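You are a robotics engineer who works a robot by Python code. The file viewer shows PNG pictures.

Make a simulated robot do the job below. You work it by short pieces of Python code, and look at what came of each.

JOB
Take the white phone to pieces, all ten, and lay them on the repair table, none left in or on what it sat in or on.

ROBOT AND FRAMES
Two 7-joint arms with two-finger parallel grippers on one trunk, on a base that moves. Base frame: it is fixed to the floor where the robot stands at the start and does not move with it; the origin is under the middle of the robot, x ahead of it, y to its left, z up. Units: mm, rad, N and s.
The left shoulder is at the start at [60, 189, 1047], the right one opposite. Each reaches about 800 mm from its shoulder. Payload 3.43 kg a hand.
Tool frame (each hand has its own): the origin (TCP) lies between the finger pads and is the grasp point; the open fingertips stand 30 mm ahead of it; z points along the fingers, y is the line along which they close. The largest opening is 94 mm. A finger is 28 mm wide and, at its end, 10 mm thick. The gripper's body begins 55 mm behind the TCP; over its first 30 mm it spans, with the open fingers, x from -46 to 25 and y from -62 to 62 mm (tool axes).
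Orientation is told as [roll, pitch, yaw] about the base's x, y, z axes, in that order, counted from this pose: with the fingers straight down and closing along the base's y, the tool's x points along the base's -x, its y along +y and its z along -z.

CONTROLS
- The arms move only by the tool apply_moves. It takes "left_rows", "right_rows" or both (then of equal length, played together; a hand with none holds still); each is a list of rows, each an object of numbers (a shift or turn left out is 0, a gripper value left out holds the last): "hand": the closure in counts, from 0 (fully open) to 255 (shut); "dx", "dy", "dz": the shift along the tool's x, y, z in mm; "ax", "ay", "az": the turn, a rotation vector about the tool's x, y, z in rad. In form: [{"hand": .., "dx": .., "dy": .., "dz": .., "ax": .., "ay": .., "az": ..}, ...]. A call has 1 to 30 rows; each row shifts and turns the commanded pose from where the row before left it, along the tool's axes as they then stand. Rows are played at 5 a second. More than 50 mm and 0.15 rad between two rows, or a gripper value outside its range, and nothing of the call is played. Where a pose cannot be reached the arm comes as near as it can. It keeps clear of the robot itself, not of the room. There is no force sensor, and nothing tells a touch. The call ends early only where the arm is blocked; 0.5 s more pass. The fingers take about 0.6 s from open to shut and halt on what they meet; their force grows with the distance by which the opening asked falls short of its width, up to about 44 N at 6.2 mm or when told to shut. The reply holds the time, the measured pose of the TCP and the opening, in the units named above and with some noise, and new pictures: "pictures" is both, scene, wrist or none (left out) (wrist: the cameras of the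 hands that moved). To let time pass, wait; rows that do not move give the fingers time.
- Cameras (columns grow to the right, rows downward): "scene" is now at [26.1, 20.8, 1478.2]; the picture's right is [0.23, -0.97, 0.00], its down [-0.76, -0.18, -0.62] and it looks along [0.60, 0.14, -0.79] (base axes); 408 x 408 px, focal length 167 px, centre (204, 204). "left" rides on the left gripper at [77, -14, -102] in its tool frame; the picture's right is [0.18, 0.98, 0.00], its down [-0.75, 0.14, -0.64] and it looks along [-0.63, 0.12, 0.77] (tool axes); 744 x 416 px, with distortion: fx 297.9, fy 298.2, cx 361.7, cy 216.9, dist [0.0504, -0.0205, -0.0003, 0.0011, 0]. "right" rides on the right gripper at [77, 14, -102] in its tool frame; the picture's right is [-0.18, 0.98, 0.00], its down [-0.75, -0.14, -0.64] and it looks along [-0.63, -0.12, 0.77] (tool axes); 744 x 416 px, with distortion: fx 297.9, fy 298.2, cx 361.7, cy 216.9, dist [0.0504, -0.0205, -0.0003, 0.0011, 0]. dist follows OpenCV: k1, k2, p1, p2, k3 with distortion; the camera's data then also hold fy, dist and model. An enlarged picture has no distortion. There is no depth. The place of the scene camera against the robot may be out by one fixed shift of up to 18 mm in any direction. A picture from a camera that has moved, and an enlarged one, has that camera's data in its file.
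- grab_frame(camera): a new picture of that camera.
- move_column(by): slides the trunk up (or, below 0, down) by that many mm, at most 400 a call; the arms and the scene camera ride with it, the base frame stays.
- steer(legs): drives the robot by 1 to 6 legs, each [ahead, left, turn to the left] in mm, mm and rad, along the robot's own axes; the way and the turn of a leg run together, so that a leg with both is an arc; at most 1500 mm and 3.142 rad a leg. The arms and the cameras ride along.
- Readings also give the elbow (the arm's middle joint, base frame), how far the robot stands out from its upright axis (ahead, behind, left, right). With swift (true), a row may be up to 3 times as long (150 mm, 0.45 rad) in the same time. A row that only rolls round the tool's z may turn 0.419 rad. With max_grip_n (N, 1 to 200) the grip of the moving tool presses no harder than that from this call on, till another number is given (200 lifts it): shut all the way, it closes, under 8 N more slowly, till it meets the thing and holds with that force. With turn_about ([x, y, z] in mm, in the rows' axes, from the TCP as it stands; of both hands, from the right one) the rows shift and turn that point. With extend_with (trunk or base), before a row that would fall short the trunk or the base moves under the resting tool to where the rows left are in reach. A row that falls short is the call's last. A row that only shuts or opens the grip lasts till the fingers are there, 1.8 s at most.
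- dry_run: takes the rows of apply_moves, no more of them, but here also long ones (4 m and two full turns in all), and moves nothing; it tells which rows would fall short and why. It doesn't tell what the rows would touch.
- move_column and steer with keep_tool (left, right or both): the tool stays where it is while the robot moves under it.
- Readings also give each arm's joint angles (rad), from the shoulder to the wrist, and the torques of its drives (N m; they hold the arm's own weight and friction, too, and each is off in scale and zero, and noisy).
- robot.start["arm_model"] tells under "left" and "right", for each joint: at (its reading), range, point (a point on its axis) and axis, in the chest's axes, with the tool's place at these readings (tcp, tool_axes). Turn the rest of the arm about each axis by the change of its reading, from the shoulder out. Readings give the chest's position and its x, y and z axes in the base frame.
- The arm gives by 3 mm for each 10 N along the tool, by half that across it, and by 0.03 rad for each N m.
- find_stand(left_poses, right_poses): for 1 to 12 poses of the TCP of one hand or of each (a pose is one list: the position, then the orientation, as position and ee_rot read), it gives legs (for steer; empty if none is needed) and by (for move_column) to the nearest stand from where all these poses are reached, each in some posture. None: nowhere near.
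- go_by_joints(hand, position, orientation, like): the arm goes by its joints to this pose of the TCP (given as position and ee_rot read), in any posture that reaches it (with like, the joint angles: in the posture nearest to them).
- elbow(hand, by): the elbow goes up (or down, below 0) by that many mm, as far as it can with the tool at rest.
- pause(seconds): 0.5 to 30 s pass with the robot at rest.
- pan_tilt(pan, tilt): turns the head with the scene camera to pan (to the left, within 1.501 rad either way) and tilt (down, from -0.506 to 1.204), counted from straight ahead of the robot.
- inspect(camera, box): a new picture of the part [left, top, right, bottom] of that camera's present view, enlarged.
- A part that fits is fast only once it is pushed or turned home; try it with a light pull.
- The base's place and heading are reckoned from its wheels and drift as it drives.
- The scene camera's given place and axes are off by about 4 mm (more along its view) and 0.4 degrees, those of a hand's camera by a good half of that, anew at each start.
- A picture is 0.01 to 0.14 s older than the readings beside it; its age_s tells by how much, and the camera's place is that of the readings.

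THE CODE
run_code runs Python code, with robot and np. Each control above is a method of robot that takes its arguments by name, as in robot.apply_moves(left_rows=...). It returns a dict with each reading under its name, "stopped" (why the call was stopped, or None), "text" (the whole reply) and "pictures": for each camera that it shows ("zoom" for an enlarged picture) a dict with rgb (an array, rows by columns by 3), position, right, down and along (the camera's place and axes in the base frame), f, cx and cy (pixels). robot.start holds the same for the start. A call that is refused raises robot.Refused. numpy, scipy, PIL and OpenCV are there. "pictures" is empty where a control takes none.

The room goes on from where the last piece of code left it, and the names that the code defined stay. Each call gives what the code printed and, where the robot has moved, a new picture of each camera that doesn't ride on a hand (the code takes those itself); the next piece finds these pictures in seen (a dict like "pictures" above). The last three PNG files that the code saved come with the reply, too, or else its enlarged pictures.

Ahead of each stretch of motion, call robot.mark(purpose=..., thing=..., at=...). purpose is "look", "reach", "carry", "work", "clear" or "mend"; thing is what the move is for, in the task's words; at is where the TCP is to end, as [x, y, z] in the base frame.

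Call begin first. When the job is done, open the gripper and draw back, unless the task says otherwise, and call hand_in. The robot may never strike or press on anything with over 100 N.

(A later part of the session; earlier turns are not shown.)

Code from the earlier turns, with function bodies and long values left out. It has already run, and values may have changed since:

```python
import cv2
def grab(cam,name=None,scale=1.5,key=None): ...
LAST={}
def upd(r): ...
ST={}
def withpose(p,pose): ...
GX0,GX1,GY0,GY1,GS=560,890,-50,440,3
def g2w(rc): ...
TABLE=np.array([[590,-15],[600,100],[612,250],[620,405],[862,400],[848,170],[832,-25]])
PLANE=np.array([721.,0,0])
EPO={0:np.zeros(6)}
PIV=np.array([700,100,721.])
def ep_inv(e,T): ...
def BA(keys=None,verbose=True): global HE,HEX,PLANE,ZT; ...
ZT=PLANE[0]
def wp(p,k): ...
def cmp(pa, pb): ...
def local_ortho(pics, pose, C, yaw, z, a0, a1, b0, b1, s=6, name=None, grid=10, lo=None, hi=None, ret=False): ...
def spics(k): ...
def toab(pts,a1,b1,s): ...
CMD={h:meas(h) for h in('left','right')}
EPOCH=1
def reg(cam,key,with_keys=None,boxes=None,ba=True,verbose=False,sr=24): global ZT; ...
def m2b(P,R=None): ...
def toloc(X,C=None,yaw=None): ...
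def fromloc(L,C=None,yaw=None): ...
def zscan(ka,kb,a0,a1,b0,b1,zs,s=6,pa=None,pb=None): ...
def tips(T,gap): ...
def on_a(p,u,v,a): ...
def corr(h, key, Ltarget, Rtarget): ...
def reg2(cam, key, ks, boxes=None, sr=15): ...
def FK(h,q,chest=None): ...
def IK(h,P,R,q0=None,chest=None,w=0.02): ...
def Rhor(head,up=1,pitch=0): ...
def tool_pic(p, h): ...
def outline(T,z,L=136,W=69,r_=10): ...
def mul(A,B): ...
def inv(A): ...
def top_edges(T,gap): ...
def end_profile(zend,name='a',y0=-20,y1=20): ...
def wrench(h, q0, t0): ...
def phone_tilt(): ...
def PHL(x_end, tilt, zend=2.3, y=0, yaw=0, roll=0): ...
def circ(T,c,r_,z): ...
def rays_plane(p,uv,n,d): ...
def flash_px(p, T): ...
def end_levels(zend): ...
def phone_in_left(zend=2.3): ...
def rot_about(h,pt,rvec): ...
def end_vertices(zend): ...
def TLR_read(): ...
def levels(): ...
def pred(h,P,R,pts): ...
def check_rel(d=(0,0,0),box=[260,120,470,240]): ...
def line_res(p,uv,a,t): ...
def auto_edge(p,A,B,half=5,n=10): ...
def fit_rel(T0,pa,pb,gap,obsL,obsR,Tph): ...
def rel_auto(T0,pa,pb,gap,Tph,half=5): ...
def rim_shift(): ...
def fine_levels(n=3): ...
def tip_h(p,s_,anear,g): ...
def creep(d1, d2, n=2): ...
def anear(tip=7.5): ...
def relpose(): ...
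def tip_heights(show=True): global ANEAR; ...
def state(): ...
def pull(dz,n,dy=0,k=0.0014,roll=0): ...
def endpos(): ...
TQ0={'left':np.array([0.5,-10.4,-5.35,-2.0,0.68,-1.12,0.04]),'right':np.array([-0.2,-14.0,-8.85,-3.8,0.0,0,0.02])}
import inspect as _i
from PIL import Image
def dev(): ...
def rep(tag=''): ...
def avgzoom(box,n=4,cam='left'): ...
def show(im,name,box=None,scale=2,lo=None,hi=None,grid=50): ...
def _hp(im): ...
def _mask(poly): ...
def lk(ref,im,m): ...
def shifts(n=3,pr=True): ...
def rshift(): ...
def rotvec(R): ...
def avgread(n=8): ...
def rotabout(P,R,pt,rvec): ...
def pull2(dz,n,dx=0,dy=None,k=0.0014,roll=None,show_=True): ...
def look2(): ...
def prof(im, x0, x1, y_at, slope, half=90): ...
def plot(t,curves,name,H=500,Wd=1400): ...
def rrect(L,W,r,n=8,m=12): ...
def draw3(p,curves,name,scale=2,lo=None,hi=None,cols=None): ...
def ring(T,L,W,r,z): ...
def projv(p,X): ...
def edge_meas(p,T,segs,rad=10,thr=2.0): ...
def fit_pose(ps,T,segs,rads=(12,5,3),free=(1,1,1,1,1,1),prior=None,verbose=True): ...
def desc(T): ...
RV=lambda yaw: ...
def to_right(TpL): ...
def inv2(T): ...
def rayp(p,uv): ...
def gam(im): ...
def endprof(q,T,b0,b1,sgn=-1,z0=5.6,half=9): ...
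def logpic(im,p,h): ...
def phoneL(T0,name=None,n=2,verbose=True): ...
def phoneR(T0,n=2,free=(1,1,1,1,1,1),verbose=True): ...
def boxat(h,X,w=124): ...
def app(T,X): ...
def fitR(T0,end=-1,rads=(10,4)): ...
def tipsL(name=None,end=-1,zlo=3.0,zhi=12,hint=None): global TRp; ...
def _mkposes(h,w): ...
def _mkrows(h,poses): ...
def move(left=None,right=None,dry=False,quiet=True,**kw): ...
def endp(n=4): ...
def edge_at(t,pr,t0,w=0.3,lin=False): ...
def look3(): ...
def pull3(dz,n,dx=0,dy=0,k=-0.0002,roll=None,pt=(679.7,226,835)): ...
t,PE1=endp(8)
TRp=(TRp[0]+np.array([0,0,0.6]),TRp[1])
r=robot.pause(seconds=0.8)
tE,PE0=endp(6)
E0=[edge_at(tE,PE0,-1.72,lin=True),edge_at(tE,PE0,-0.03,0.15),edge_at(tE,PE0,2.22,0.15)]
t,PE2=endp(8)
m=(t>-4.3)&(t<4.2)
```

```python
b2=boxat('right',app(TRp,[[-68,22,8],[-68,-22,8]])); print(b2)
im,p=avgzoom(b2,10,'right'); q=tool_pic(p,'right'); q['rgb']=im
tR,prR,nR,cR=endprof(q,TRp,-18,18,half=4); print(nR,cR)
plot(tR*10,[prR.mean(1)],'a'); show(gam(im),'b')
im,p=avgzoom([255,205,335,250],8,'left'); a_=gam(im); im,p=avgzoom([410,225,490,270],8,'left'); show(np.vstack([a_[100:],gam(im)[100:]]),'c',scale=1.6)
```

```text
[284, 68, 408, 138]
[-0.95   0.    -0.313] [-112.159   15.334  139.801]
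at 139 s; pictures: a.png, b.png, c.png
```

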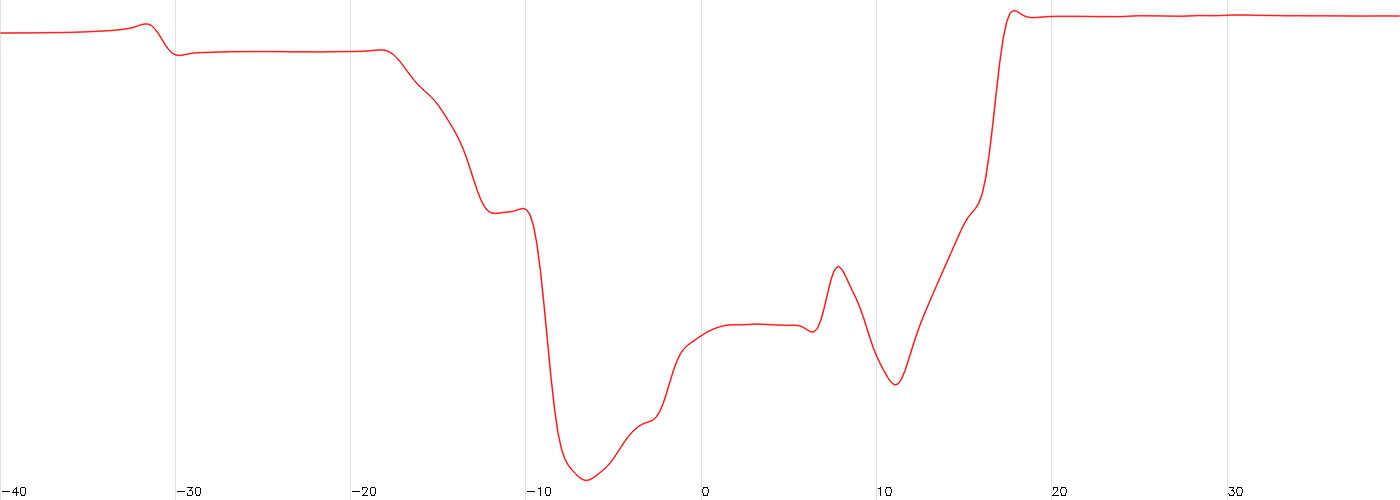

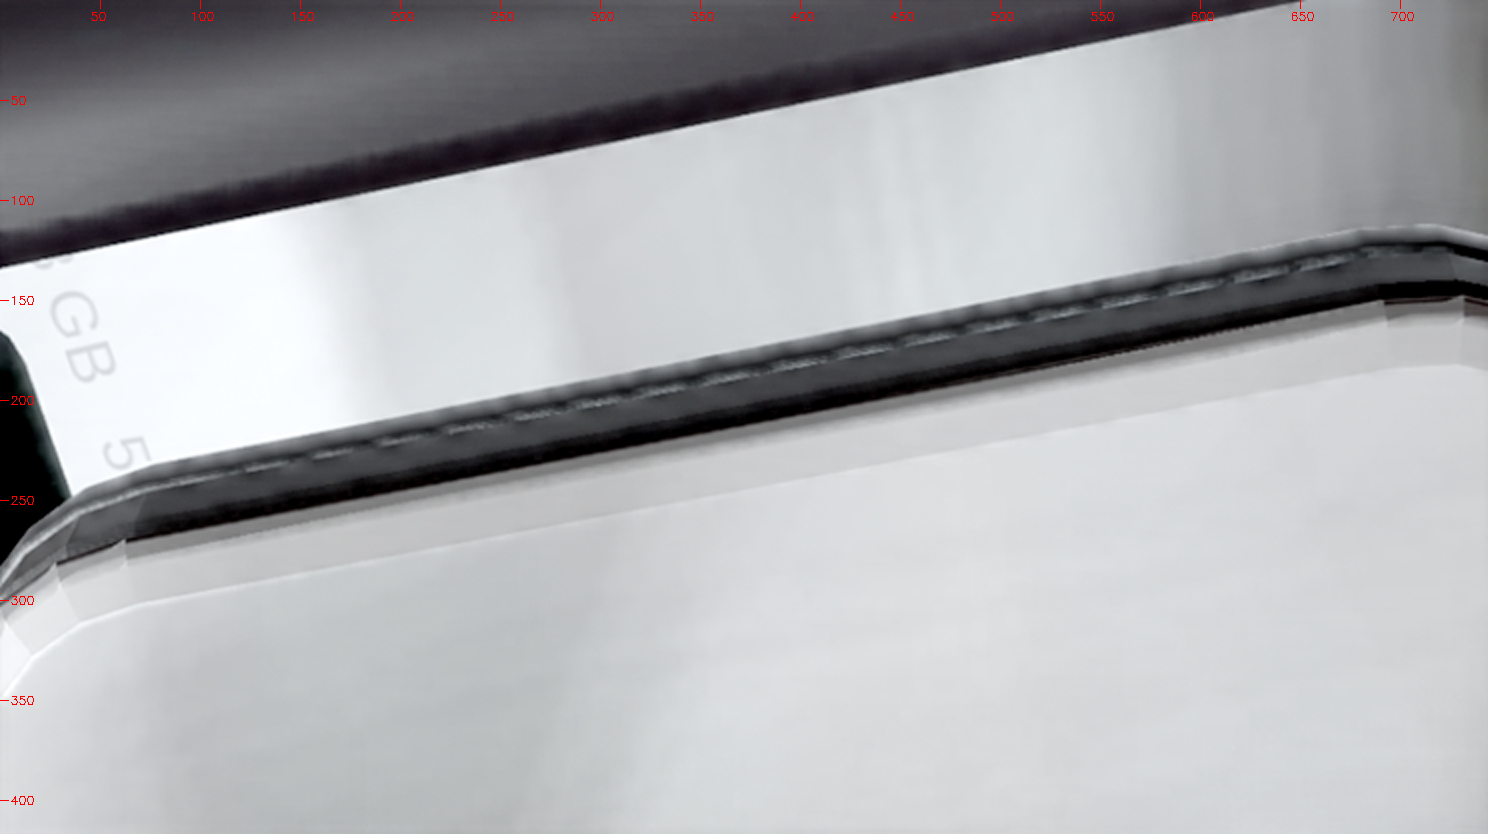

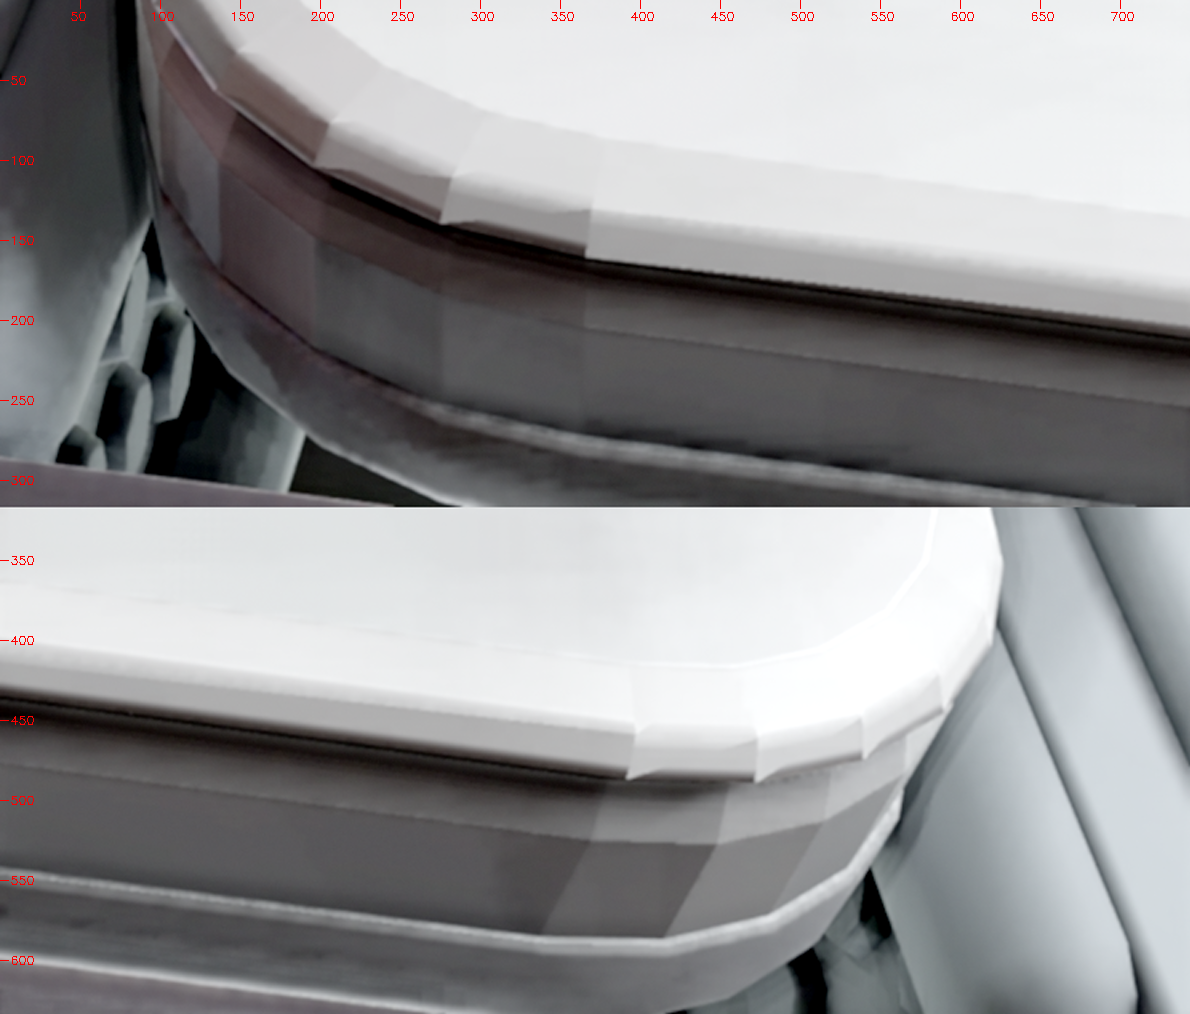

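```python
robot.mark(purpose='reach',thing='back cover of the white phone',at=[679.7,226,863.3])
move(right=[dict(d=[0,0,0],n=1,gap=72),dict(d=[0,0,-0.7],n=2)],max_grip_n=200)
for i in range(3):
    t=tipsL('a'); print(t,LAST['right_finger_gap'],CMD['right'][0][2])
    e=t[0].mean()-7.15
    if abs(e)<0.25: break
    move(right=[dict(d=[0,0,-np.sign(e)*min(0.4,abs(e))],n=1)])
```

```text
(array([7.92, 7.96]), 8.68, -35.66) 71.4 863.3989873233978
(array([6.84, 6.92]), 7.51, -36.51) 71.4 862.9989873233978
(array([6.98, 7.06]), 7.67, -36.58) 71.4 863.2689873233978
at 141 s; pictures: scene, a.png
```

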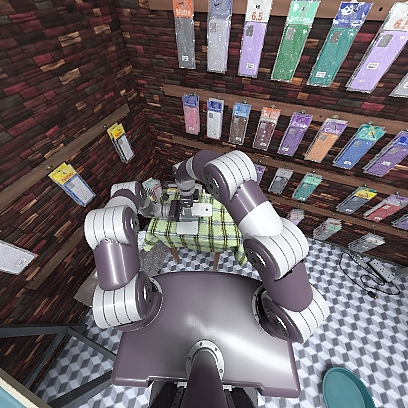

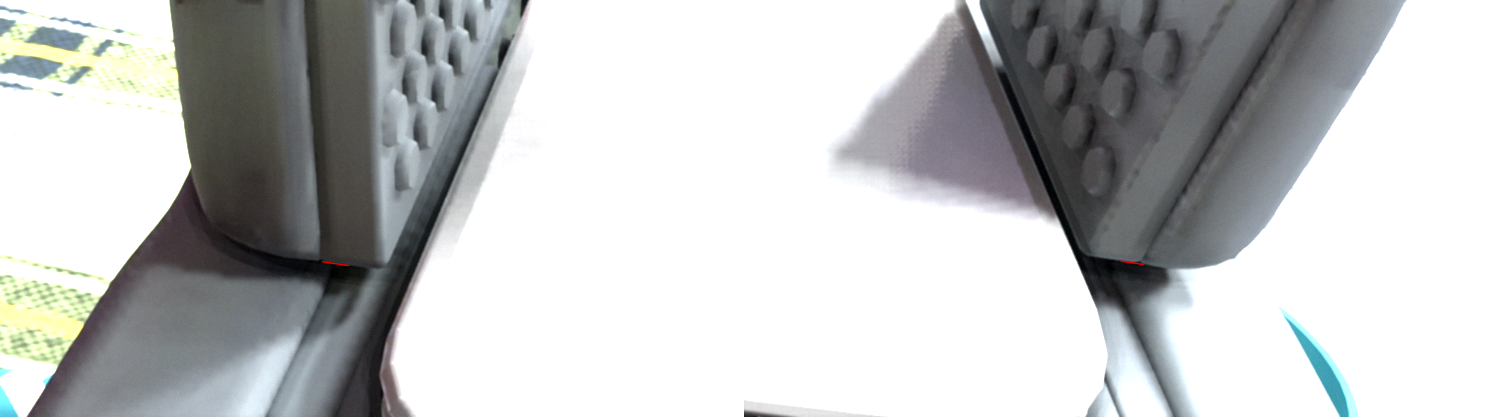

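```python
def marks(n=3):
    t,pe=endp(n); g=np.gradient(pe); 
    def steep(lo,hi):
        m=(t>lo)&(t<hi); i=np.argmin(g[m]); return edge_at(t,pe,t[m][i],0.12)
    m=(t>3.2)&(t<4.1); pk=t[m][np.argmax(pe[m])]; m=(t>pk-.12)&(t<pk+.12); w=pe[m]-pe[m].min()
    m2=(t>-2.6)&(t<-1.2); i=np.argmin(np.gradient(np.exp(pe))[m2]*( (np.exp(pe)[m2]<0.62*np.exp(pe[t<-4.5].mean()))))
    marks.pe=pe
    return np.array([edge_at(t,pe,t[m2][i],0.2,lin=True),steep(-0.6,0.4),(t[m]*w).sum()/w.sum()])
def look4():
    g=LAST['right_finger_gap']
    wl=wrench('left',None,TQ0['left']); wr=wrench('right',None,TQ0['right'])
    d=-(marks()-M0)/0.71
    tp=tipsL('a') if g>60 else None
    print('tips',tp,'gap',g,LAST['left_finger_gap'],'cover/frame/display',np.round(d,3),'F',np.round((wr[:3]-wl[:3])/2,1),'ML',np.round(wl[3:],2),'MR',np.round(wr[3:],2),'cmd',CMD['right'][0].round(1))
    return tp,d,g
robot.mark(purpose='work',thing='back cover of the white phone',at=[679.7,208,863.3])
move(right=[dict(d=[0,0,0],n=1,gap=0)],max_grip_n=200)
for h in TQ0: TQ0[h]=np.array(LAST[h+'_joint torques'],float)
M0=marks(6); PE0=marks.pe; print(M0); tp0,_,_=look4()
for dy in (-7,-5):
    move(right=[dict(d=[0,dy,0],n=2)]); tp,d,g=look4()
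    if g<60 or abs(d[0]-d[2])>0.3 or abs(tp[1]-tp0[1])>0.4 or abs(tp[2]-tp0[2])>0.8: break
plot(tE*10,[PE0,marks.pe],'b')
```

```text
[-1.797 -0.246  3.635]
tips (array([7.28, 7.16]), 7.84, -36.4) gap 68.0 72.5 cover/frame/display [0.    0.001 0.   ] F [0. 0. 0.] ML [0. 0. 0.] MR [0. 0. 0.] cmd [679.6 226.  863.3]
tips (array([7.32, 7.22]), 7.68, -36.34) gap 68.0 72.5 cover/frame/display [0.137 0.129 0.001] F [  1.6 -10.2   1. ] ML [-0.07 -0.01  0.01] MR [ 0.16 -0.18  0.04] cmd [679.6 219.  863.3]
tips (array([7.38, 7.24]), 7.62, -36.31) gap 68.0 72.5 cover/frame/display [0.213 0.201 0.001] F [  1.9 -18.1   2. ] ML [-0.55  0.07 -0.21] MR [-0.29  0.38  0.13] cmd [679.6 214.  863.3]
at 143 s; pictures: scene, a.png, b.png
```

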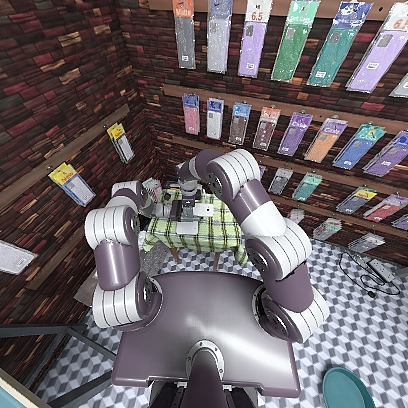

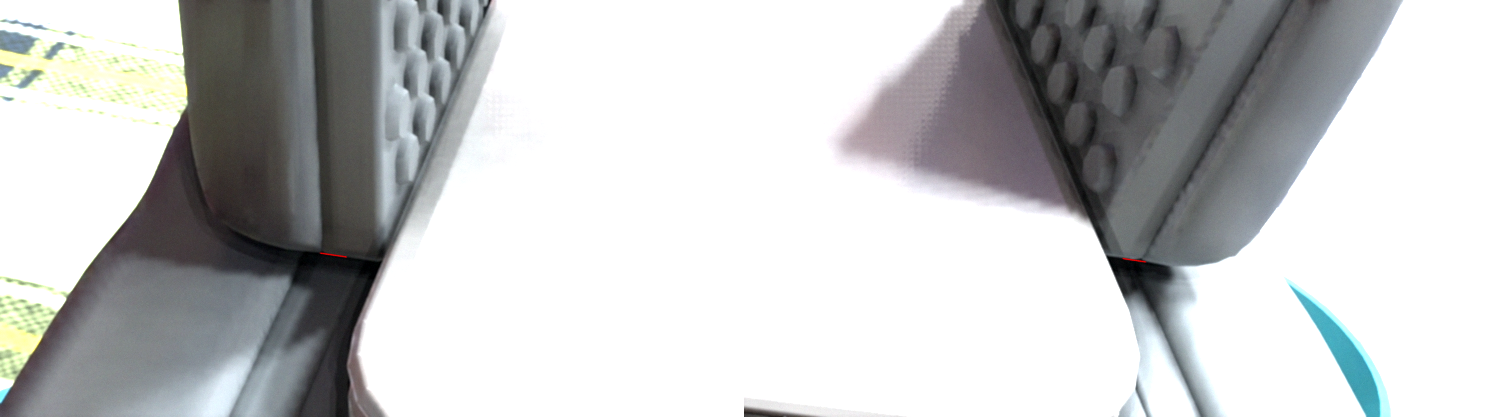

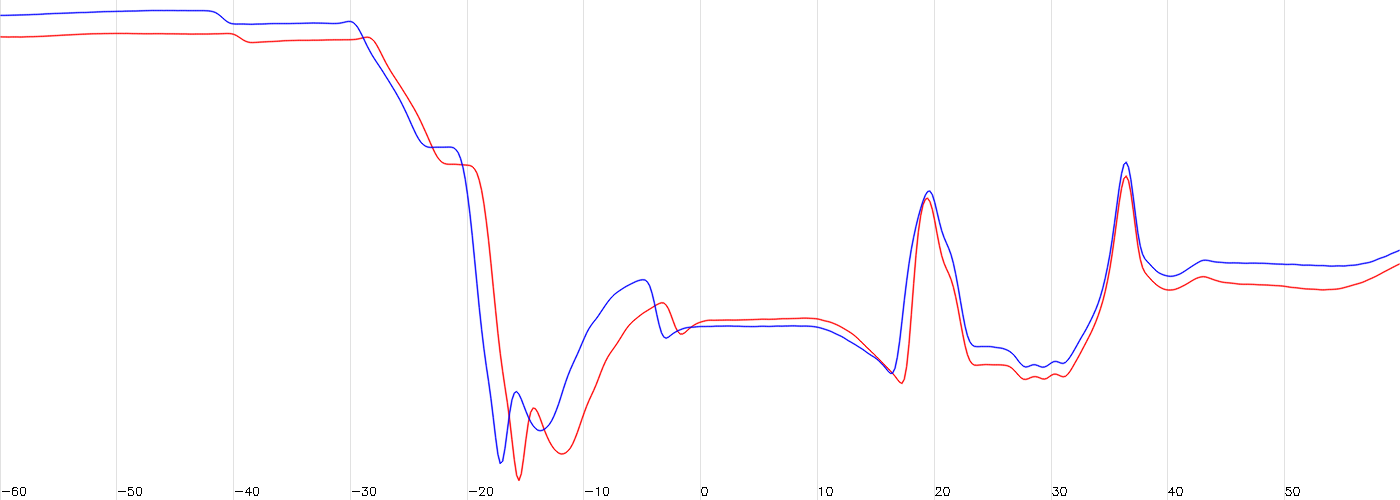

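```python
def marksR(n=3):
    b2=boxat('right',app(TRp,[[-68,22,8],[-68,-22,8]]))
    im,p=avgzoom(b2,n,'right'); q=tool_pic(p,'right'); q['rgb']=im
    t,pr,nR,cR=endprof(q,TRp,-18,18,half=4); pe=pr.mean(1); marksR.pe=pe; marksR.t=t; g=np.gradient(pe)
    m=(t>-1.3)&(t<-0.5); rim=edge_at(t,pe,t[m][np.argmin(g[m])],0.15)
    m=(t>1.2)&(t<2.4); dsp=edge_at(t,pe,t[m][np.argmax(g[m])],0.15)
    return np.array([rim,dsp])
robot.mark(purpose='work',thing='back cover of the white phone',at=[679.7,226,890])
move(right=[dict(d=[0,12,0],n=2)]); tp0,d,g=look4(); print(marksR()); PR0=marksR.pe; PE0=marks.pe
def pull4(dz,n,dx=0,dy=0,k=-0.0002,roll=None,pt=(679.7,226,835)):
    roll=-0.0006*dz if roll is None else roll
    Pl,Rl=rotabout(*CMD['left'],pt,[k*dz,0,0])
    Pr,Rr=rotabout(*CMD['right'],CMD['right'][0]+np.array([0,0,-29]),[0,roll,0]); Pr=Pr+np.array([dx,dy,dz])
    move(left=[dict(p=Pl,R=Rl,n=n)],right=[dict(p=Pr,R=Rr,n=n)])
    return look4()
d0=d
for dz in (5,4,3):
    tp,d,g=pull4(dz,2)
    if g<60: break
    print(marksR())
    if abs(d[0]-d0[0])>0.5 or abs(tp[1]-tp0[1])>0.35: break
plot(tE*10,[PE0,marks.pe],'b'); plot(marksR.t*10,[PR0,marksR.pe],'c')
```

```text
tips (array([7.34, 7.26]), 7.8, -36.38) gap 68.0 72.5 cover/frame/display [0.126 0.121 0.004] F [-0.3  0.2  1. ] ML [-0.3   0.02 -0.14] MR [-0.42  0.2  -0.04] cmd [679.6 226.  863.3]
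[-0.886  1.821]
tips (array([7.38, 7.22]), 7.54, -36.29) gap 68.0 72.5 cover/frame/display [0.198 0.192 0.004] F [-1.1 -1.2  7.2] ML [0.14 0.   0.06] MR [-0.    0.08 -0.03] cmd [679.5 226.  868.3]
[-0.889  1.835]
tips (array([7.42, 7.28]), 7.59, -36.32) gap 68.0 72.5 cover/frame/display [0.186 0.208 0.004] F [-0.6  0.2 13. ] ML [0.24 0.02 0.16] MR [-0.18  0.28 -0.03] cmd [679.4 226.  872.3]
[-0.887  1.863]
tips (array([7.58, 7.4 ]), 7.88, -36.44) gap 68.0 72.5 cover/frame/display [0.186 0.224 0.003] F [-0.8  0.4 16.9] ML [0.12 0.15 0.04] MR [-0.3   0.49 -0.03] cmd [679.4 226.  875.3]
[-0.887  1.917]
at 146 s; pictures: scene, a.png, b.png, c.png
```

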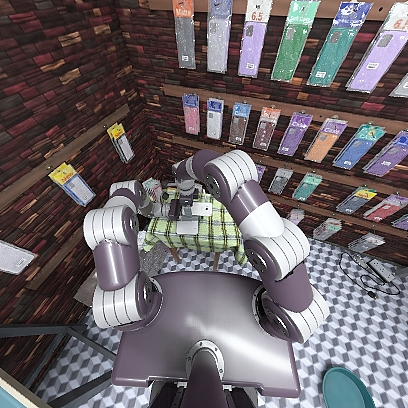

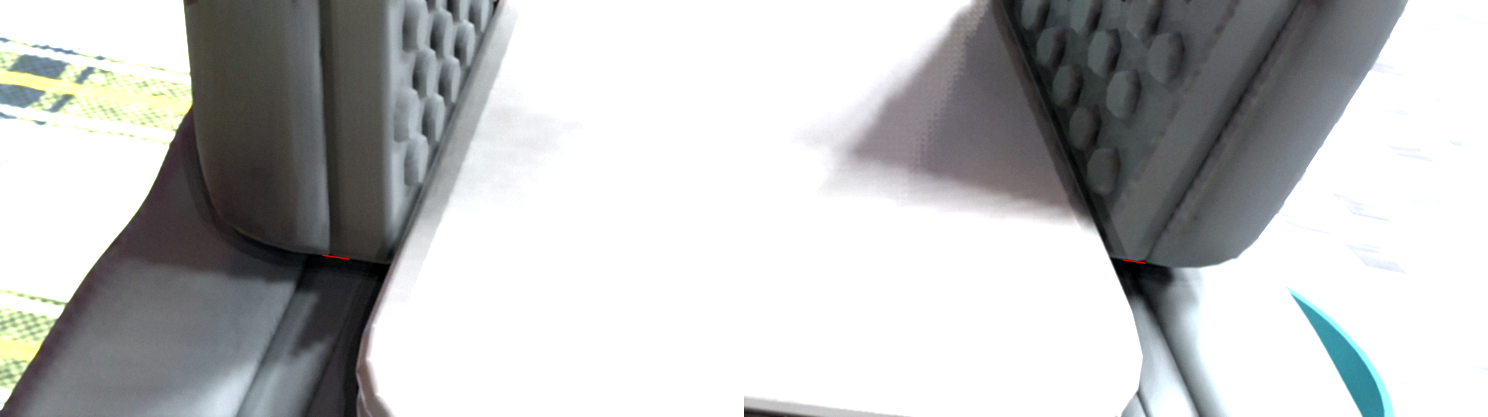

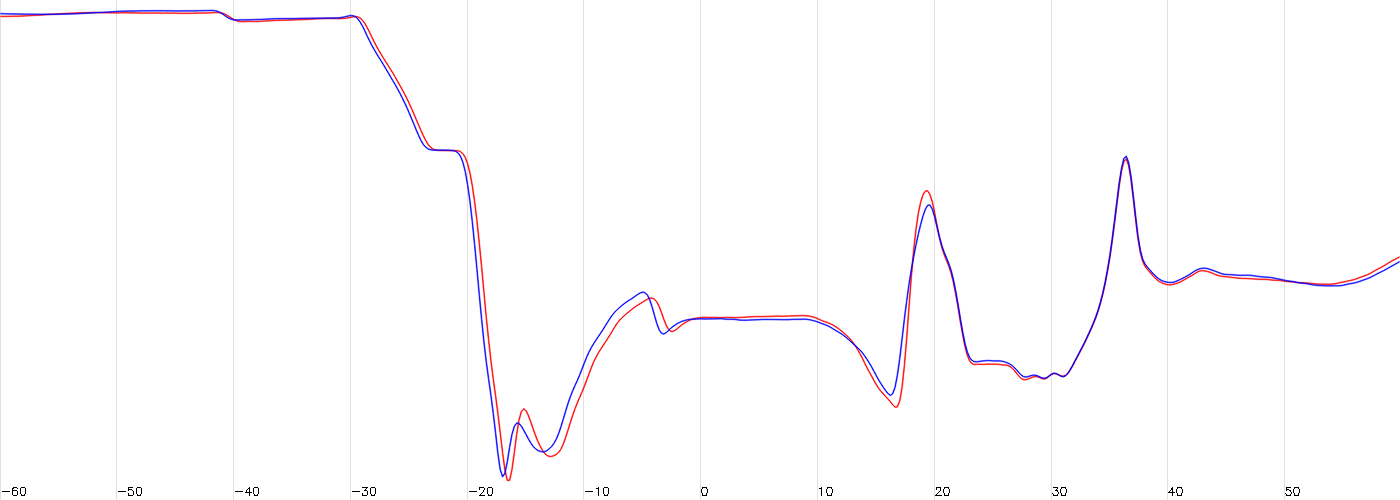

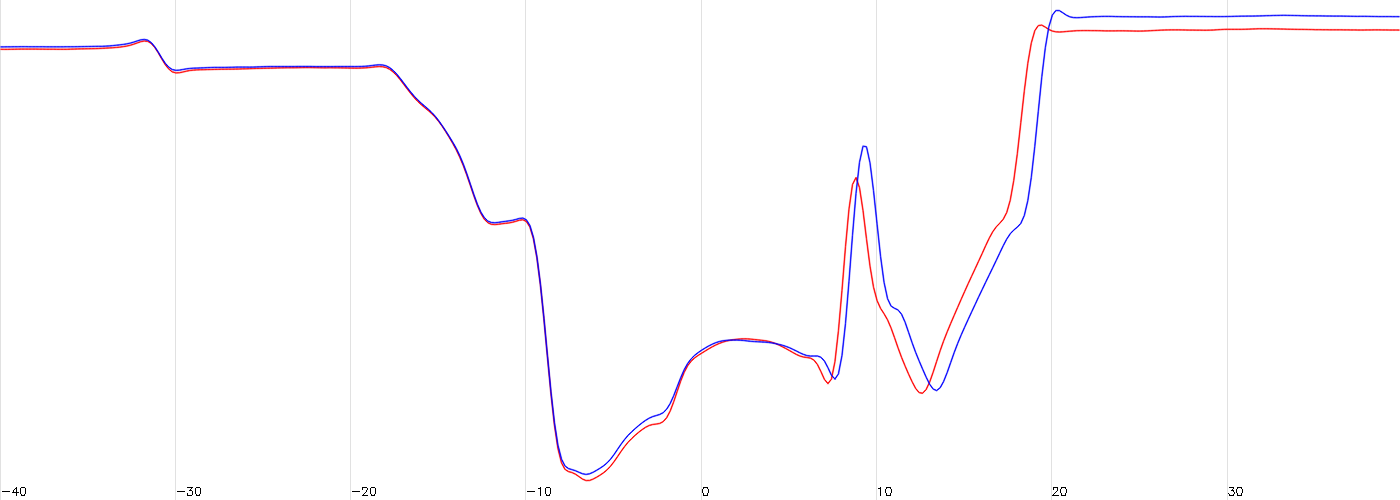

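```python
for dz in (3,2.5,2.5,2.5):
    tp,d,g=pull4(dz,2)
    if g<60: break
    if abs(d[0]-d0[0])>0.6 or tp[0].max()>7.95: break
plot(tE*10,[PE0,marks.pe],'b')
```

```text
tips (array([7.98, 7.8 ]), 7.74, -36.4) gap 67.9 72.5 cover/frame/display [0.542 0.243 0.004] F [-2.7 -0.9 20.2] ML [-0.12  0.14 -0.05] MR [-0.09  0.15 -0.05] cmd [679.3 226.  878.3]
at 147 s; pictures: scene, a.png, b.png
```

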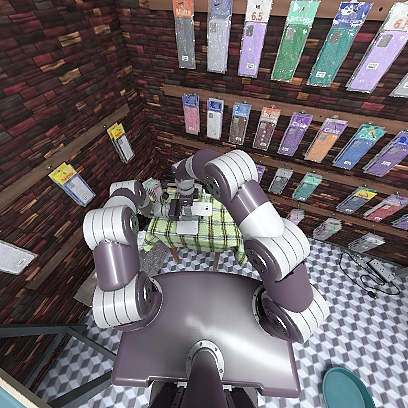

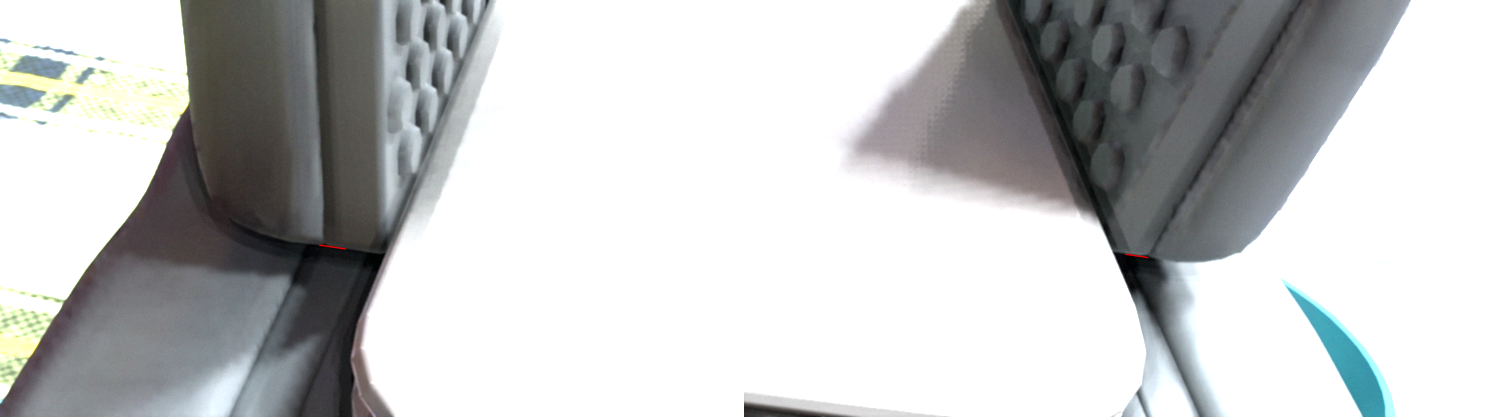

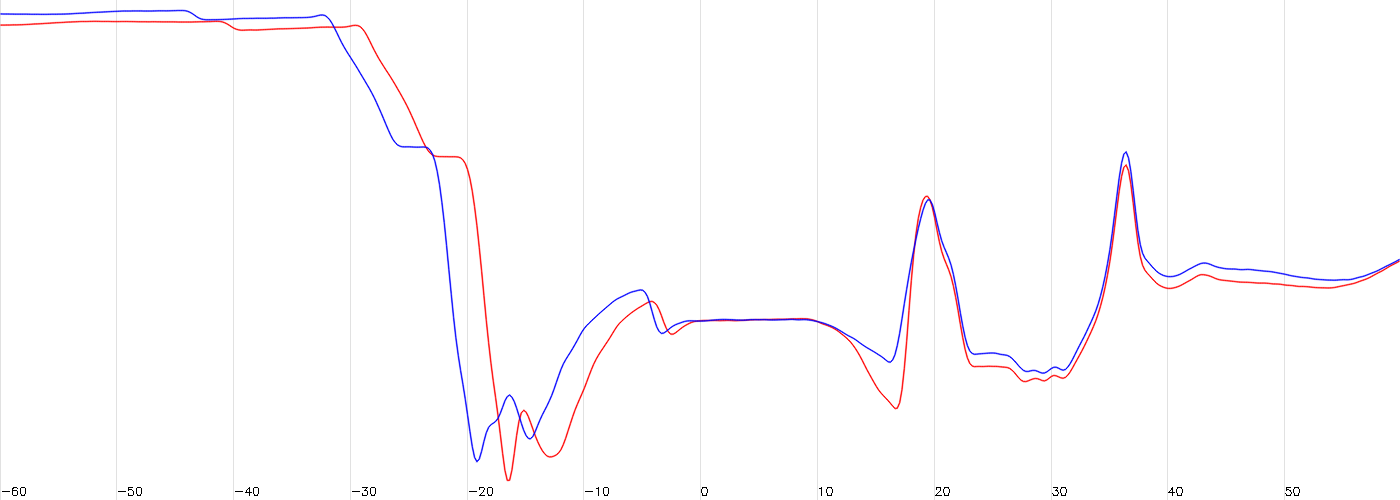

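```python
for dz in (1.0,1.0,1.0):
    Pl,Rl=CMD['left']; move(right=[dict(d=[0,0,dz],n=1)])
    g=LAST['right_finger_gap']; wl=wrench('left',None,TQ0['left']); wr=wrench('right',None,TQ0['right']); F=(wr[:3]-wl[:3])/2
    print('gap',g,'F',F.round(1))
    if g<60 or F[2]<10: break
    tp,d,g=look4()
pl=grab('left','a',2); pr=grab('right','b',2); plot(tE*10,[PE0,marks.pe],'c')
```

```text
gap 67.9 F [-2.7 -0.8 20.4]
tips (array([8.3, 8.1]), 7.72, -36.39) gap 67.9 72.5 cover/frame/display [0.893 0.249 0.005] F [-2.7 -0.8 20.4] ML [-0.04  0.06  0.13] MR [ 0.14  0.09 -0.01] cmd [679.3 226.  879.3]
gap 67.6 F [-0.2  0.1  0.8]
at 148 s; pictures: scene, a.png, b.png, c.png
```

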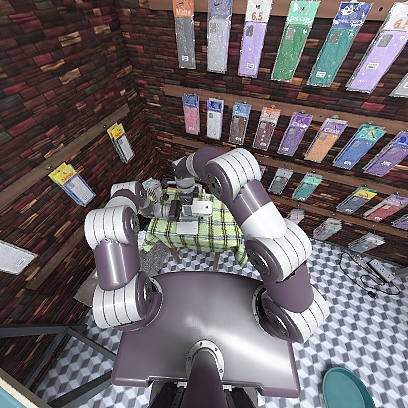

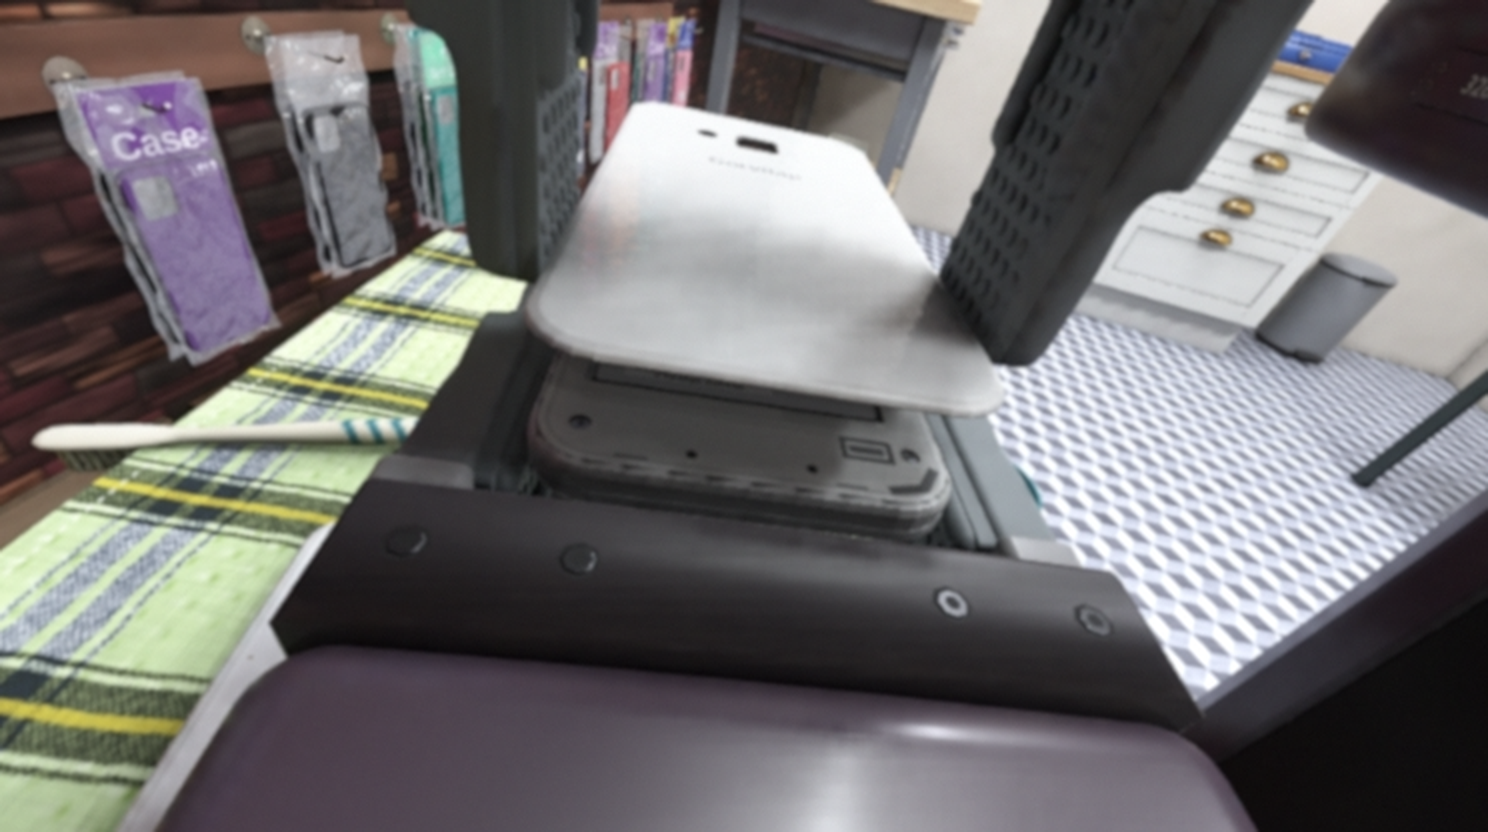

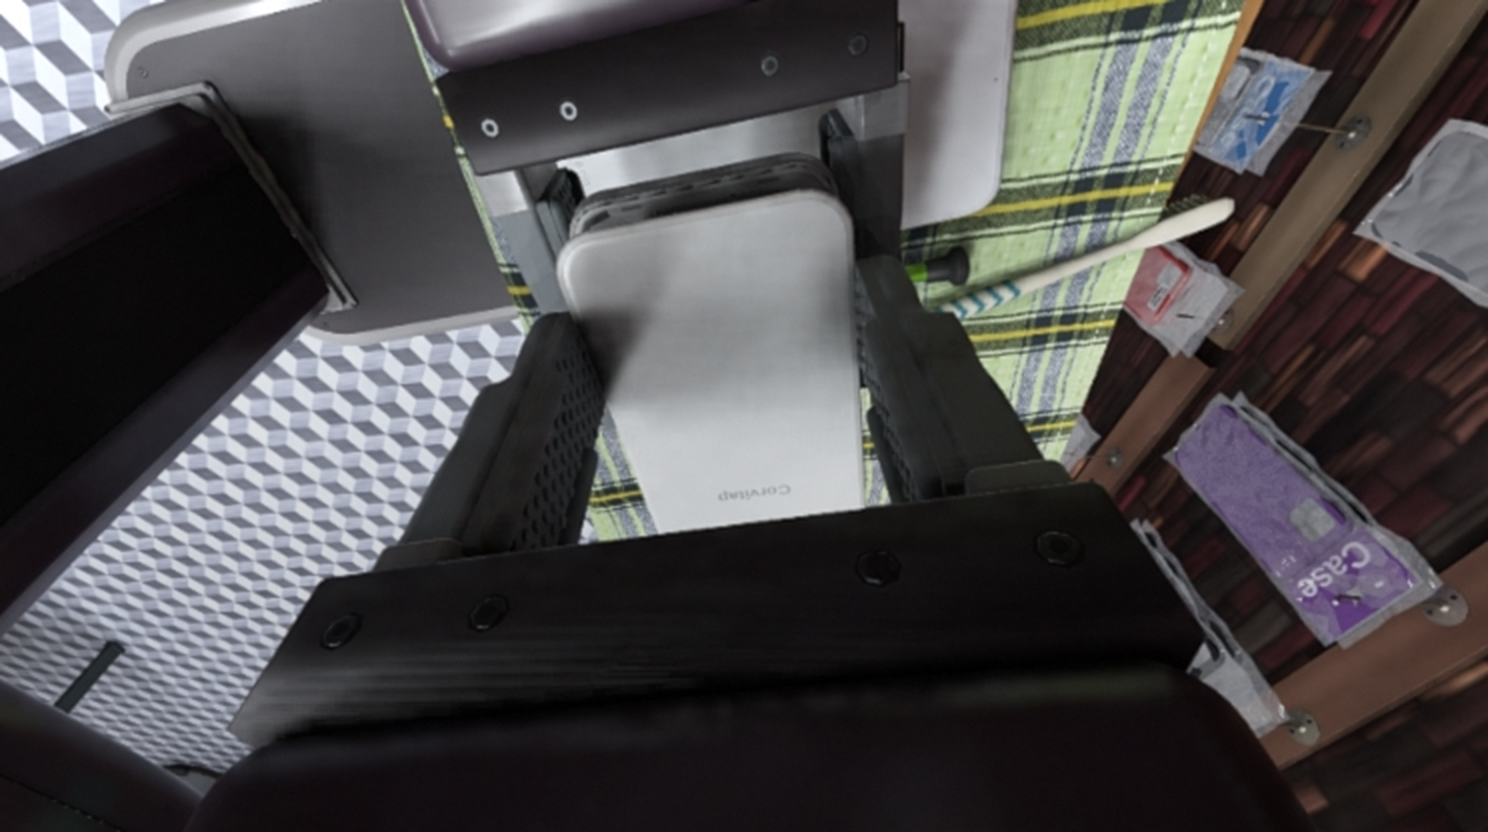

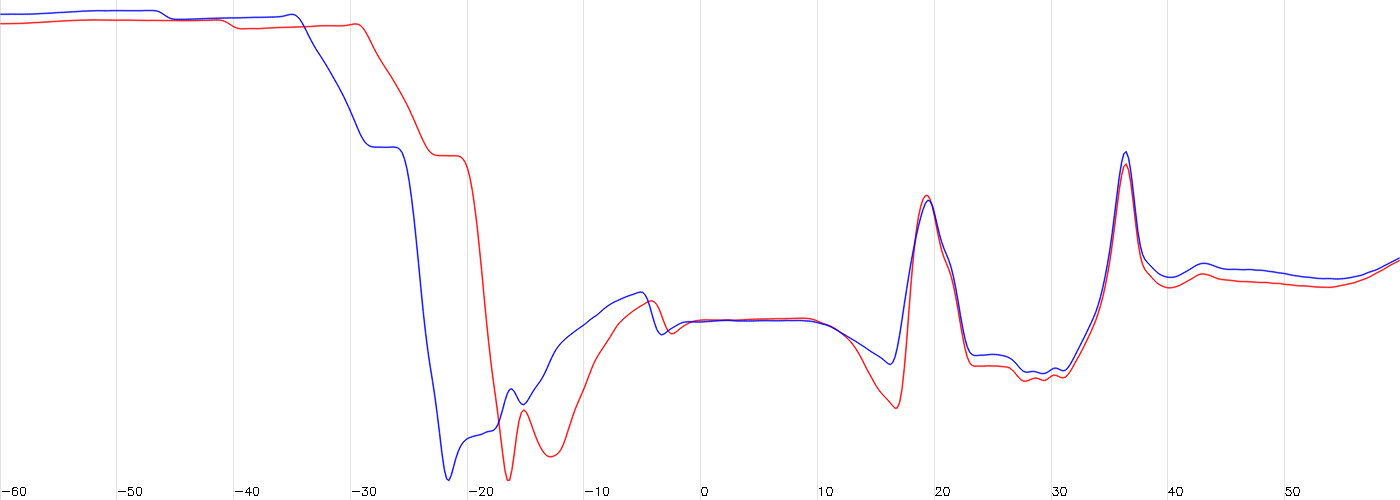

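```python
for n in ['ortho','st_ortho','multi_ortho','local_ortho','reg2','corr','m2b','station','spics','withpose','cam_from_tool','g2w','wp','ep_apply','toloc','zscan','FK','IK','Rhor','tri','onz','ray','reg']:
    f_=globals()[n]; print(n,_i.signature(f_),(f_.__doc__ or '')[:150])
print(GX0,GX1,GY0,GY1,GS,PLANE,EPO,PIV,EPOCH,ZT); print(TABLE if np.size(TABLE)<40 else np.shape(TABLE))
print({k:(type(v).__name__,list(v.keys()) if isinstance(v,dict) else None) for k,v in ST.items()})
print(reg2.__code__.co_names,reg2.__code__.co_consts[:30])
```

```text
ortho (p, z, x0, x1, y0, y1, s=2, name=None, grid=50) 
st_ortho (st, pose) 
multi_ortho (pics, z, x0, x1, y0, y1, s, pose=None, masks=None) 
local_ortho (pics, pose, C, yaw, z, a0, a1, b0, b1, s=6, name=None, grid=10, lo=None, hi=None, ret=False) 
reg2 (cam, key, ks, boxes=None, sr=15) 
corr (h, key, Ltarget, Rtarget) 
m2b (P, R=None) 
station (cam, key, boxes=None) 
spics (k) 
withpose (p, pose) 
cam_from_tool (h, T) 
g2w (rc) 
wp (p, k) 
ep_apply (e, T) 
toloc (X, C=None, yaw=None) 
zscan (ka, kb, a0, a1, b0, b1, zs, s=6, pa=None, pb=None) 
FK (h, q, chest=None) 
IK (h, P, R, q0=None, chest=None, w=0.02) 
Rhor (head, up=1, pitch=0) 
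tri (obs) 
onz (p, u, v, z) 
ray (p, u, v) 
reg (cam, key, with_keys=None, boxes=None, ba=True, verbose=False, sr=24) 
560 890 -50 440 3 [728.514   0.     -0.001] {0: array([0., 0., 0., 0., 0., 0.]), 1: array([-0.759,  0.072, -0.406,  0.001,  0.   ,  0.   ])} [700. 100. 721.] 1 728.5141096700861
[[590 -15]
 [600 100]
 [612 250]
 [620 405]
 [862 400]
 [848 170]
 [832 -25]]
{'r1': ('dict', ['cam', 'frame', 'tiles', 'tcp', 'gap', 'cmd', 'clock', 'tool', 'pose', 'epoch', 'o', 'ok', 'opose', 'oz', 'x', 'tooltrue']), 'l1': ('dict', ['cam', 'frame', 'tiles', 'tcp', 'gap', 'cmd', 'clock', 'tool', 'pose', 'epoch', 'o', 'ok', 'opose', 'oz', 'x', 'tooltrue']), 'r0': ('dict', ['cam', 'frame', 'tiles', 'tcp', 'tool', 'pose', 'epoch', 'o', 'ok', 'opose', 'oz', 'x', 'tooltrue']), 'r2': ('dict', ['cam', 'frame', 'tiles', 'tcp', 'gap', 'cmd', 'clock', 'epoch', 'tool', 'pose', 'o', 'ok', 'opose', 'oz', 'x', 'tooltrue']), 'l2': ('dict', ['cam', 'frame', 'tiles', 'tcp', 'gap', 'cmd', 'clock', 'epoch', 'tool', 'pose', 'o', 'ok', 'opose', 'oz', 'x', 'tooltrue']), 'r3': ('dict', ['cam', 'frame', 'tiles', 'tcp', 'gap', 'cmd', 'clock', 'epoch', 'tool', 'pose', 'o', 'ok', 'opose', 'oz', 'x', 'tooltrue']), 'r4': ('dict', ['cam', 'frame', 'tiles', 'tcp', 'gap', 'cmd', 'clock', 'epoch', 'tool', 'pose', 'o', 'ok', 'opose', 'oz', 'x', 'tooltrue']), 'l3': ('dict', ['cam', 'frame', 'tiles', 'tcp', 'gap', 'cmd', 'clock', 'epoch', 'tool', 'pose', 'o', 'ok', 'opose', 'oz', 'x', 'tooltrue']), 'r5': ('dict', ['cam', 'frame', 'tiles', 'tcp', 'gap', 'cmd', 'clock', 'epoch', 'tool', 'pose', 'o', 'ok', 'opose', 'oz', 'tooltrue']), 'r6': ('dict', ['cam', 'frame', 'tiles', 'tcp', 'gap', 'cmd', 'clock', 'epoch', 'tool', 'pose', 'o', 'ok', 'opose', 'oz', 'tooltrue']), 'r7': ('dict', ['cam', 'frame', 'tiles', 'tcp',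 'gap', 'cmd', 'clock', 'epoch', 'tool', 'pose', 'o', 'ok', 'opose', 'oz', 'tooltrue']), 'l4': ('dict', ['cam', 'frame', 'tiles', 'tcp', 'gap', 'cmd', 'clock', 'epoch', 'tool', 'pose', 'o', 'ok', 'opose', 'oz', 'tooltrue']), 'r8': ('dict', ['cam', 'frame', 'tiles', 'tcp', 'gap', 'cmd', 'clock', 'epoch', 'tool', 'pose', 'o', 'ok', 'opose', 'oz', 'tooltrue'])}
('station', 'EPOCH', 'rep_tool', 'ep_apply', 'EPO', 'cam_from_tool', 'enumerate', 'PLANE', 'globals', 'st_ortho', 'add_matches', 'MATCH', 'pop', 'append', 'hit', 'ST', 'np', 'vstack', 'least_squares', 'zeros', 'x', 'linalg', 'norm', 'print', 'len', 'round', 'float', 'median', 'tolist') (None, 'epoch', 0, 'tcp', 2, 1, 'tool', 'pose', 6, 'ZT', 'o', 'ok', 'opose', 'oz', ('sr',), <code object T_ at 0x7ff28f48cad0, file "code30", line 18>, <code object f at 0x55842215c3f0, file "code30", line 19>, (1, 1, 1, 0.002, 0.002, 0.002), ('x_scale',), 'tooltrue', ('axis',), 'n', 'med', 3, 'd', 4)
at 148 s; pictures: none, as the robot has not moved
```

```python
print(ST['r3']['o'].shape,ST['r3']['o'].dtype,ST['r3']['ok'].shape, g2w(np.array([[0,0],[100,0],[0,100]])))
print(type(ST['r3']['pose']),ST['r3']['pose'], ST['r3']['tiles'][0].keys() if isinstance(ST['r3']['tiles'],list) else type(ST['r3']['tiles']))
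def gen_ortho(pics,C,yaw,z,a0,a1,b0,b1,s):
    """pics carry their own (map-frame) camera pose; image up = +a, image left = +b"""
    A=np.arange(a1,a0,-1/s)-0.5/s; B=np.arange(b1,b0,-1/s)-0.5/s; AA,BB=np.meshgrid(A,B,indexing='ij')
    c,s_=np.cos(yaw),np.sin(yaw); X=np.stack([C[0]+c*AA-s_*BB,C[1]+s_*AA+c*BB,np.full_like(AA,z)],-1)
    out=np.zeros(AA.shape+(3,),np.float32); best=np.zeros(AA.shape)
    for p in pics:
        d=X-np.array(p['position']); dz=d@np.array(p['along']); uv=projv(p,X); H,W=p['rgb'].shape[:2]
        ok=(dz>0)&(uv[...,0]>1)&(uv[...,0]<W-1)&(uv[...,1]>1)&(uv[...,1]<H-1); sc=np.where(ok,p['f']/np.maximum(dz,1),0)
        im=cv2.remap(p['rgb'].astype(np.float32),(uv[...,0]-.5).astype(np.float32),(uv[...,1]-.5).astype(np.float32),cv2.INTER_CUBIC)
        m=sc>best; out[m]=im[m]; best[m]=sc[m]
    return out
def grid_save(im,a0,a1,b0,b1,s,name,step=10,lab=2,lo=None,hi=None,lines=False):
    if lo is not None: im=(im-lo)/(hi-lo)*255
    o=np.ascontiguousarray(np.clip(im,0,255).astype(np.uint8)); H,W=o.shape[:2]
    for a in np.arange(np.ceil(a0/step)*step,a1,step):
        r=int(round((a1-a)*s)); L=(round(a/step)%lab==0); cv2.line(o,(0,r),(W if lines and L else 10,r),(255,0,0),1); cv2.line(o,(W-10,r),(W,r),(255,0,0),1)
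        if L: cv2.putText(o,'%g'%a,(12,r+4),0,0.45,(255,0,0),1,cv2.LINE_AA)
    for b in np.arange(np.ceil(b0/step)*step,b1,step):
        c=int(round((b1-b)*s)); L=(round(b/step)%lab==0); cv2.line(o,(c,0),(c,H if lines and L else 10),(255,0,0),1); cv2.line(o,(c,H-10),(c,H),(255,0,0),1)
        if L: cv2.putText(o,'%g'%b,(c-12,24),0,0.45,(255,0,0),1,cv2.LINE_AA)
    Image.fromarray(o).save(name+'.png')
for k,nm in (('r2','a'),('l2','b')):
    ps=[withpose(t,ST[k]['pose']) for t in ST[k]['tiles']]
    im=gen_ortho(ps,(0,0),0,728.5,550,910,-70,460,2.6); grid_save(im,550,910,-70,460,2.6,nm,25,2,lines=True)
```

```text
(990, 1470, 3) uint8 (990, 1470) [[889.833 439.833 728.514]
 [856.5   439.833 728.514]
 [889.833 406.5   728.514]]
<class 'tuple'> (array([640.202,  75.354, 880.488]), array([[ 0.419,  0.694,  0.585],
       [ 0.908, -0.319, -0.272],
       [-0.001,  0.645, -0.764]])) dict_keys(['position', 'right', 'down', 'along', 'f', 'cx', 'cy', 'age_s', 'rgb'])
at 148 s; pictures: a.png, b.png
```

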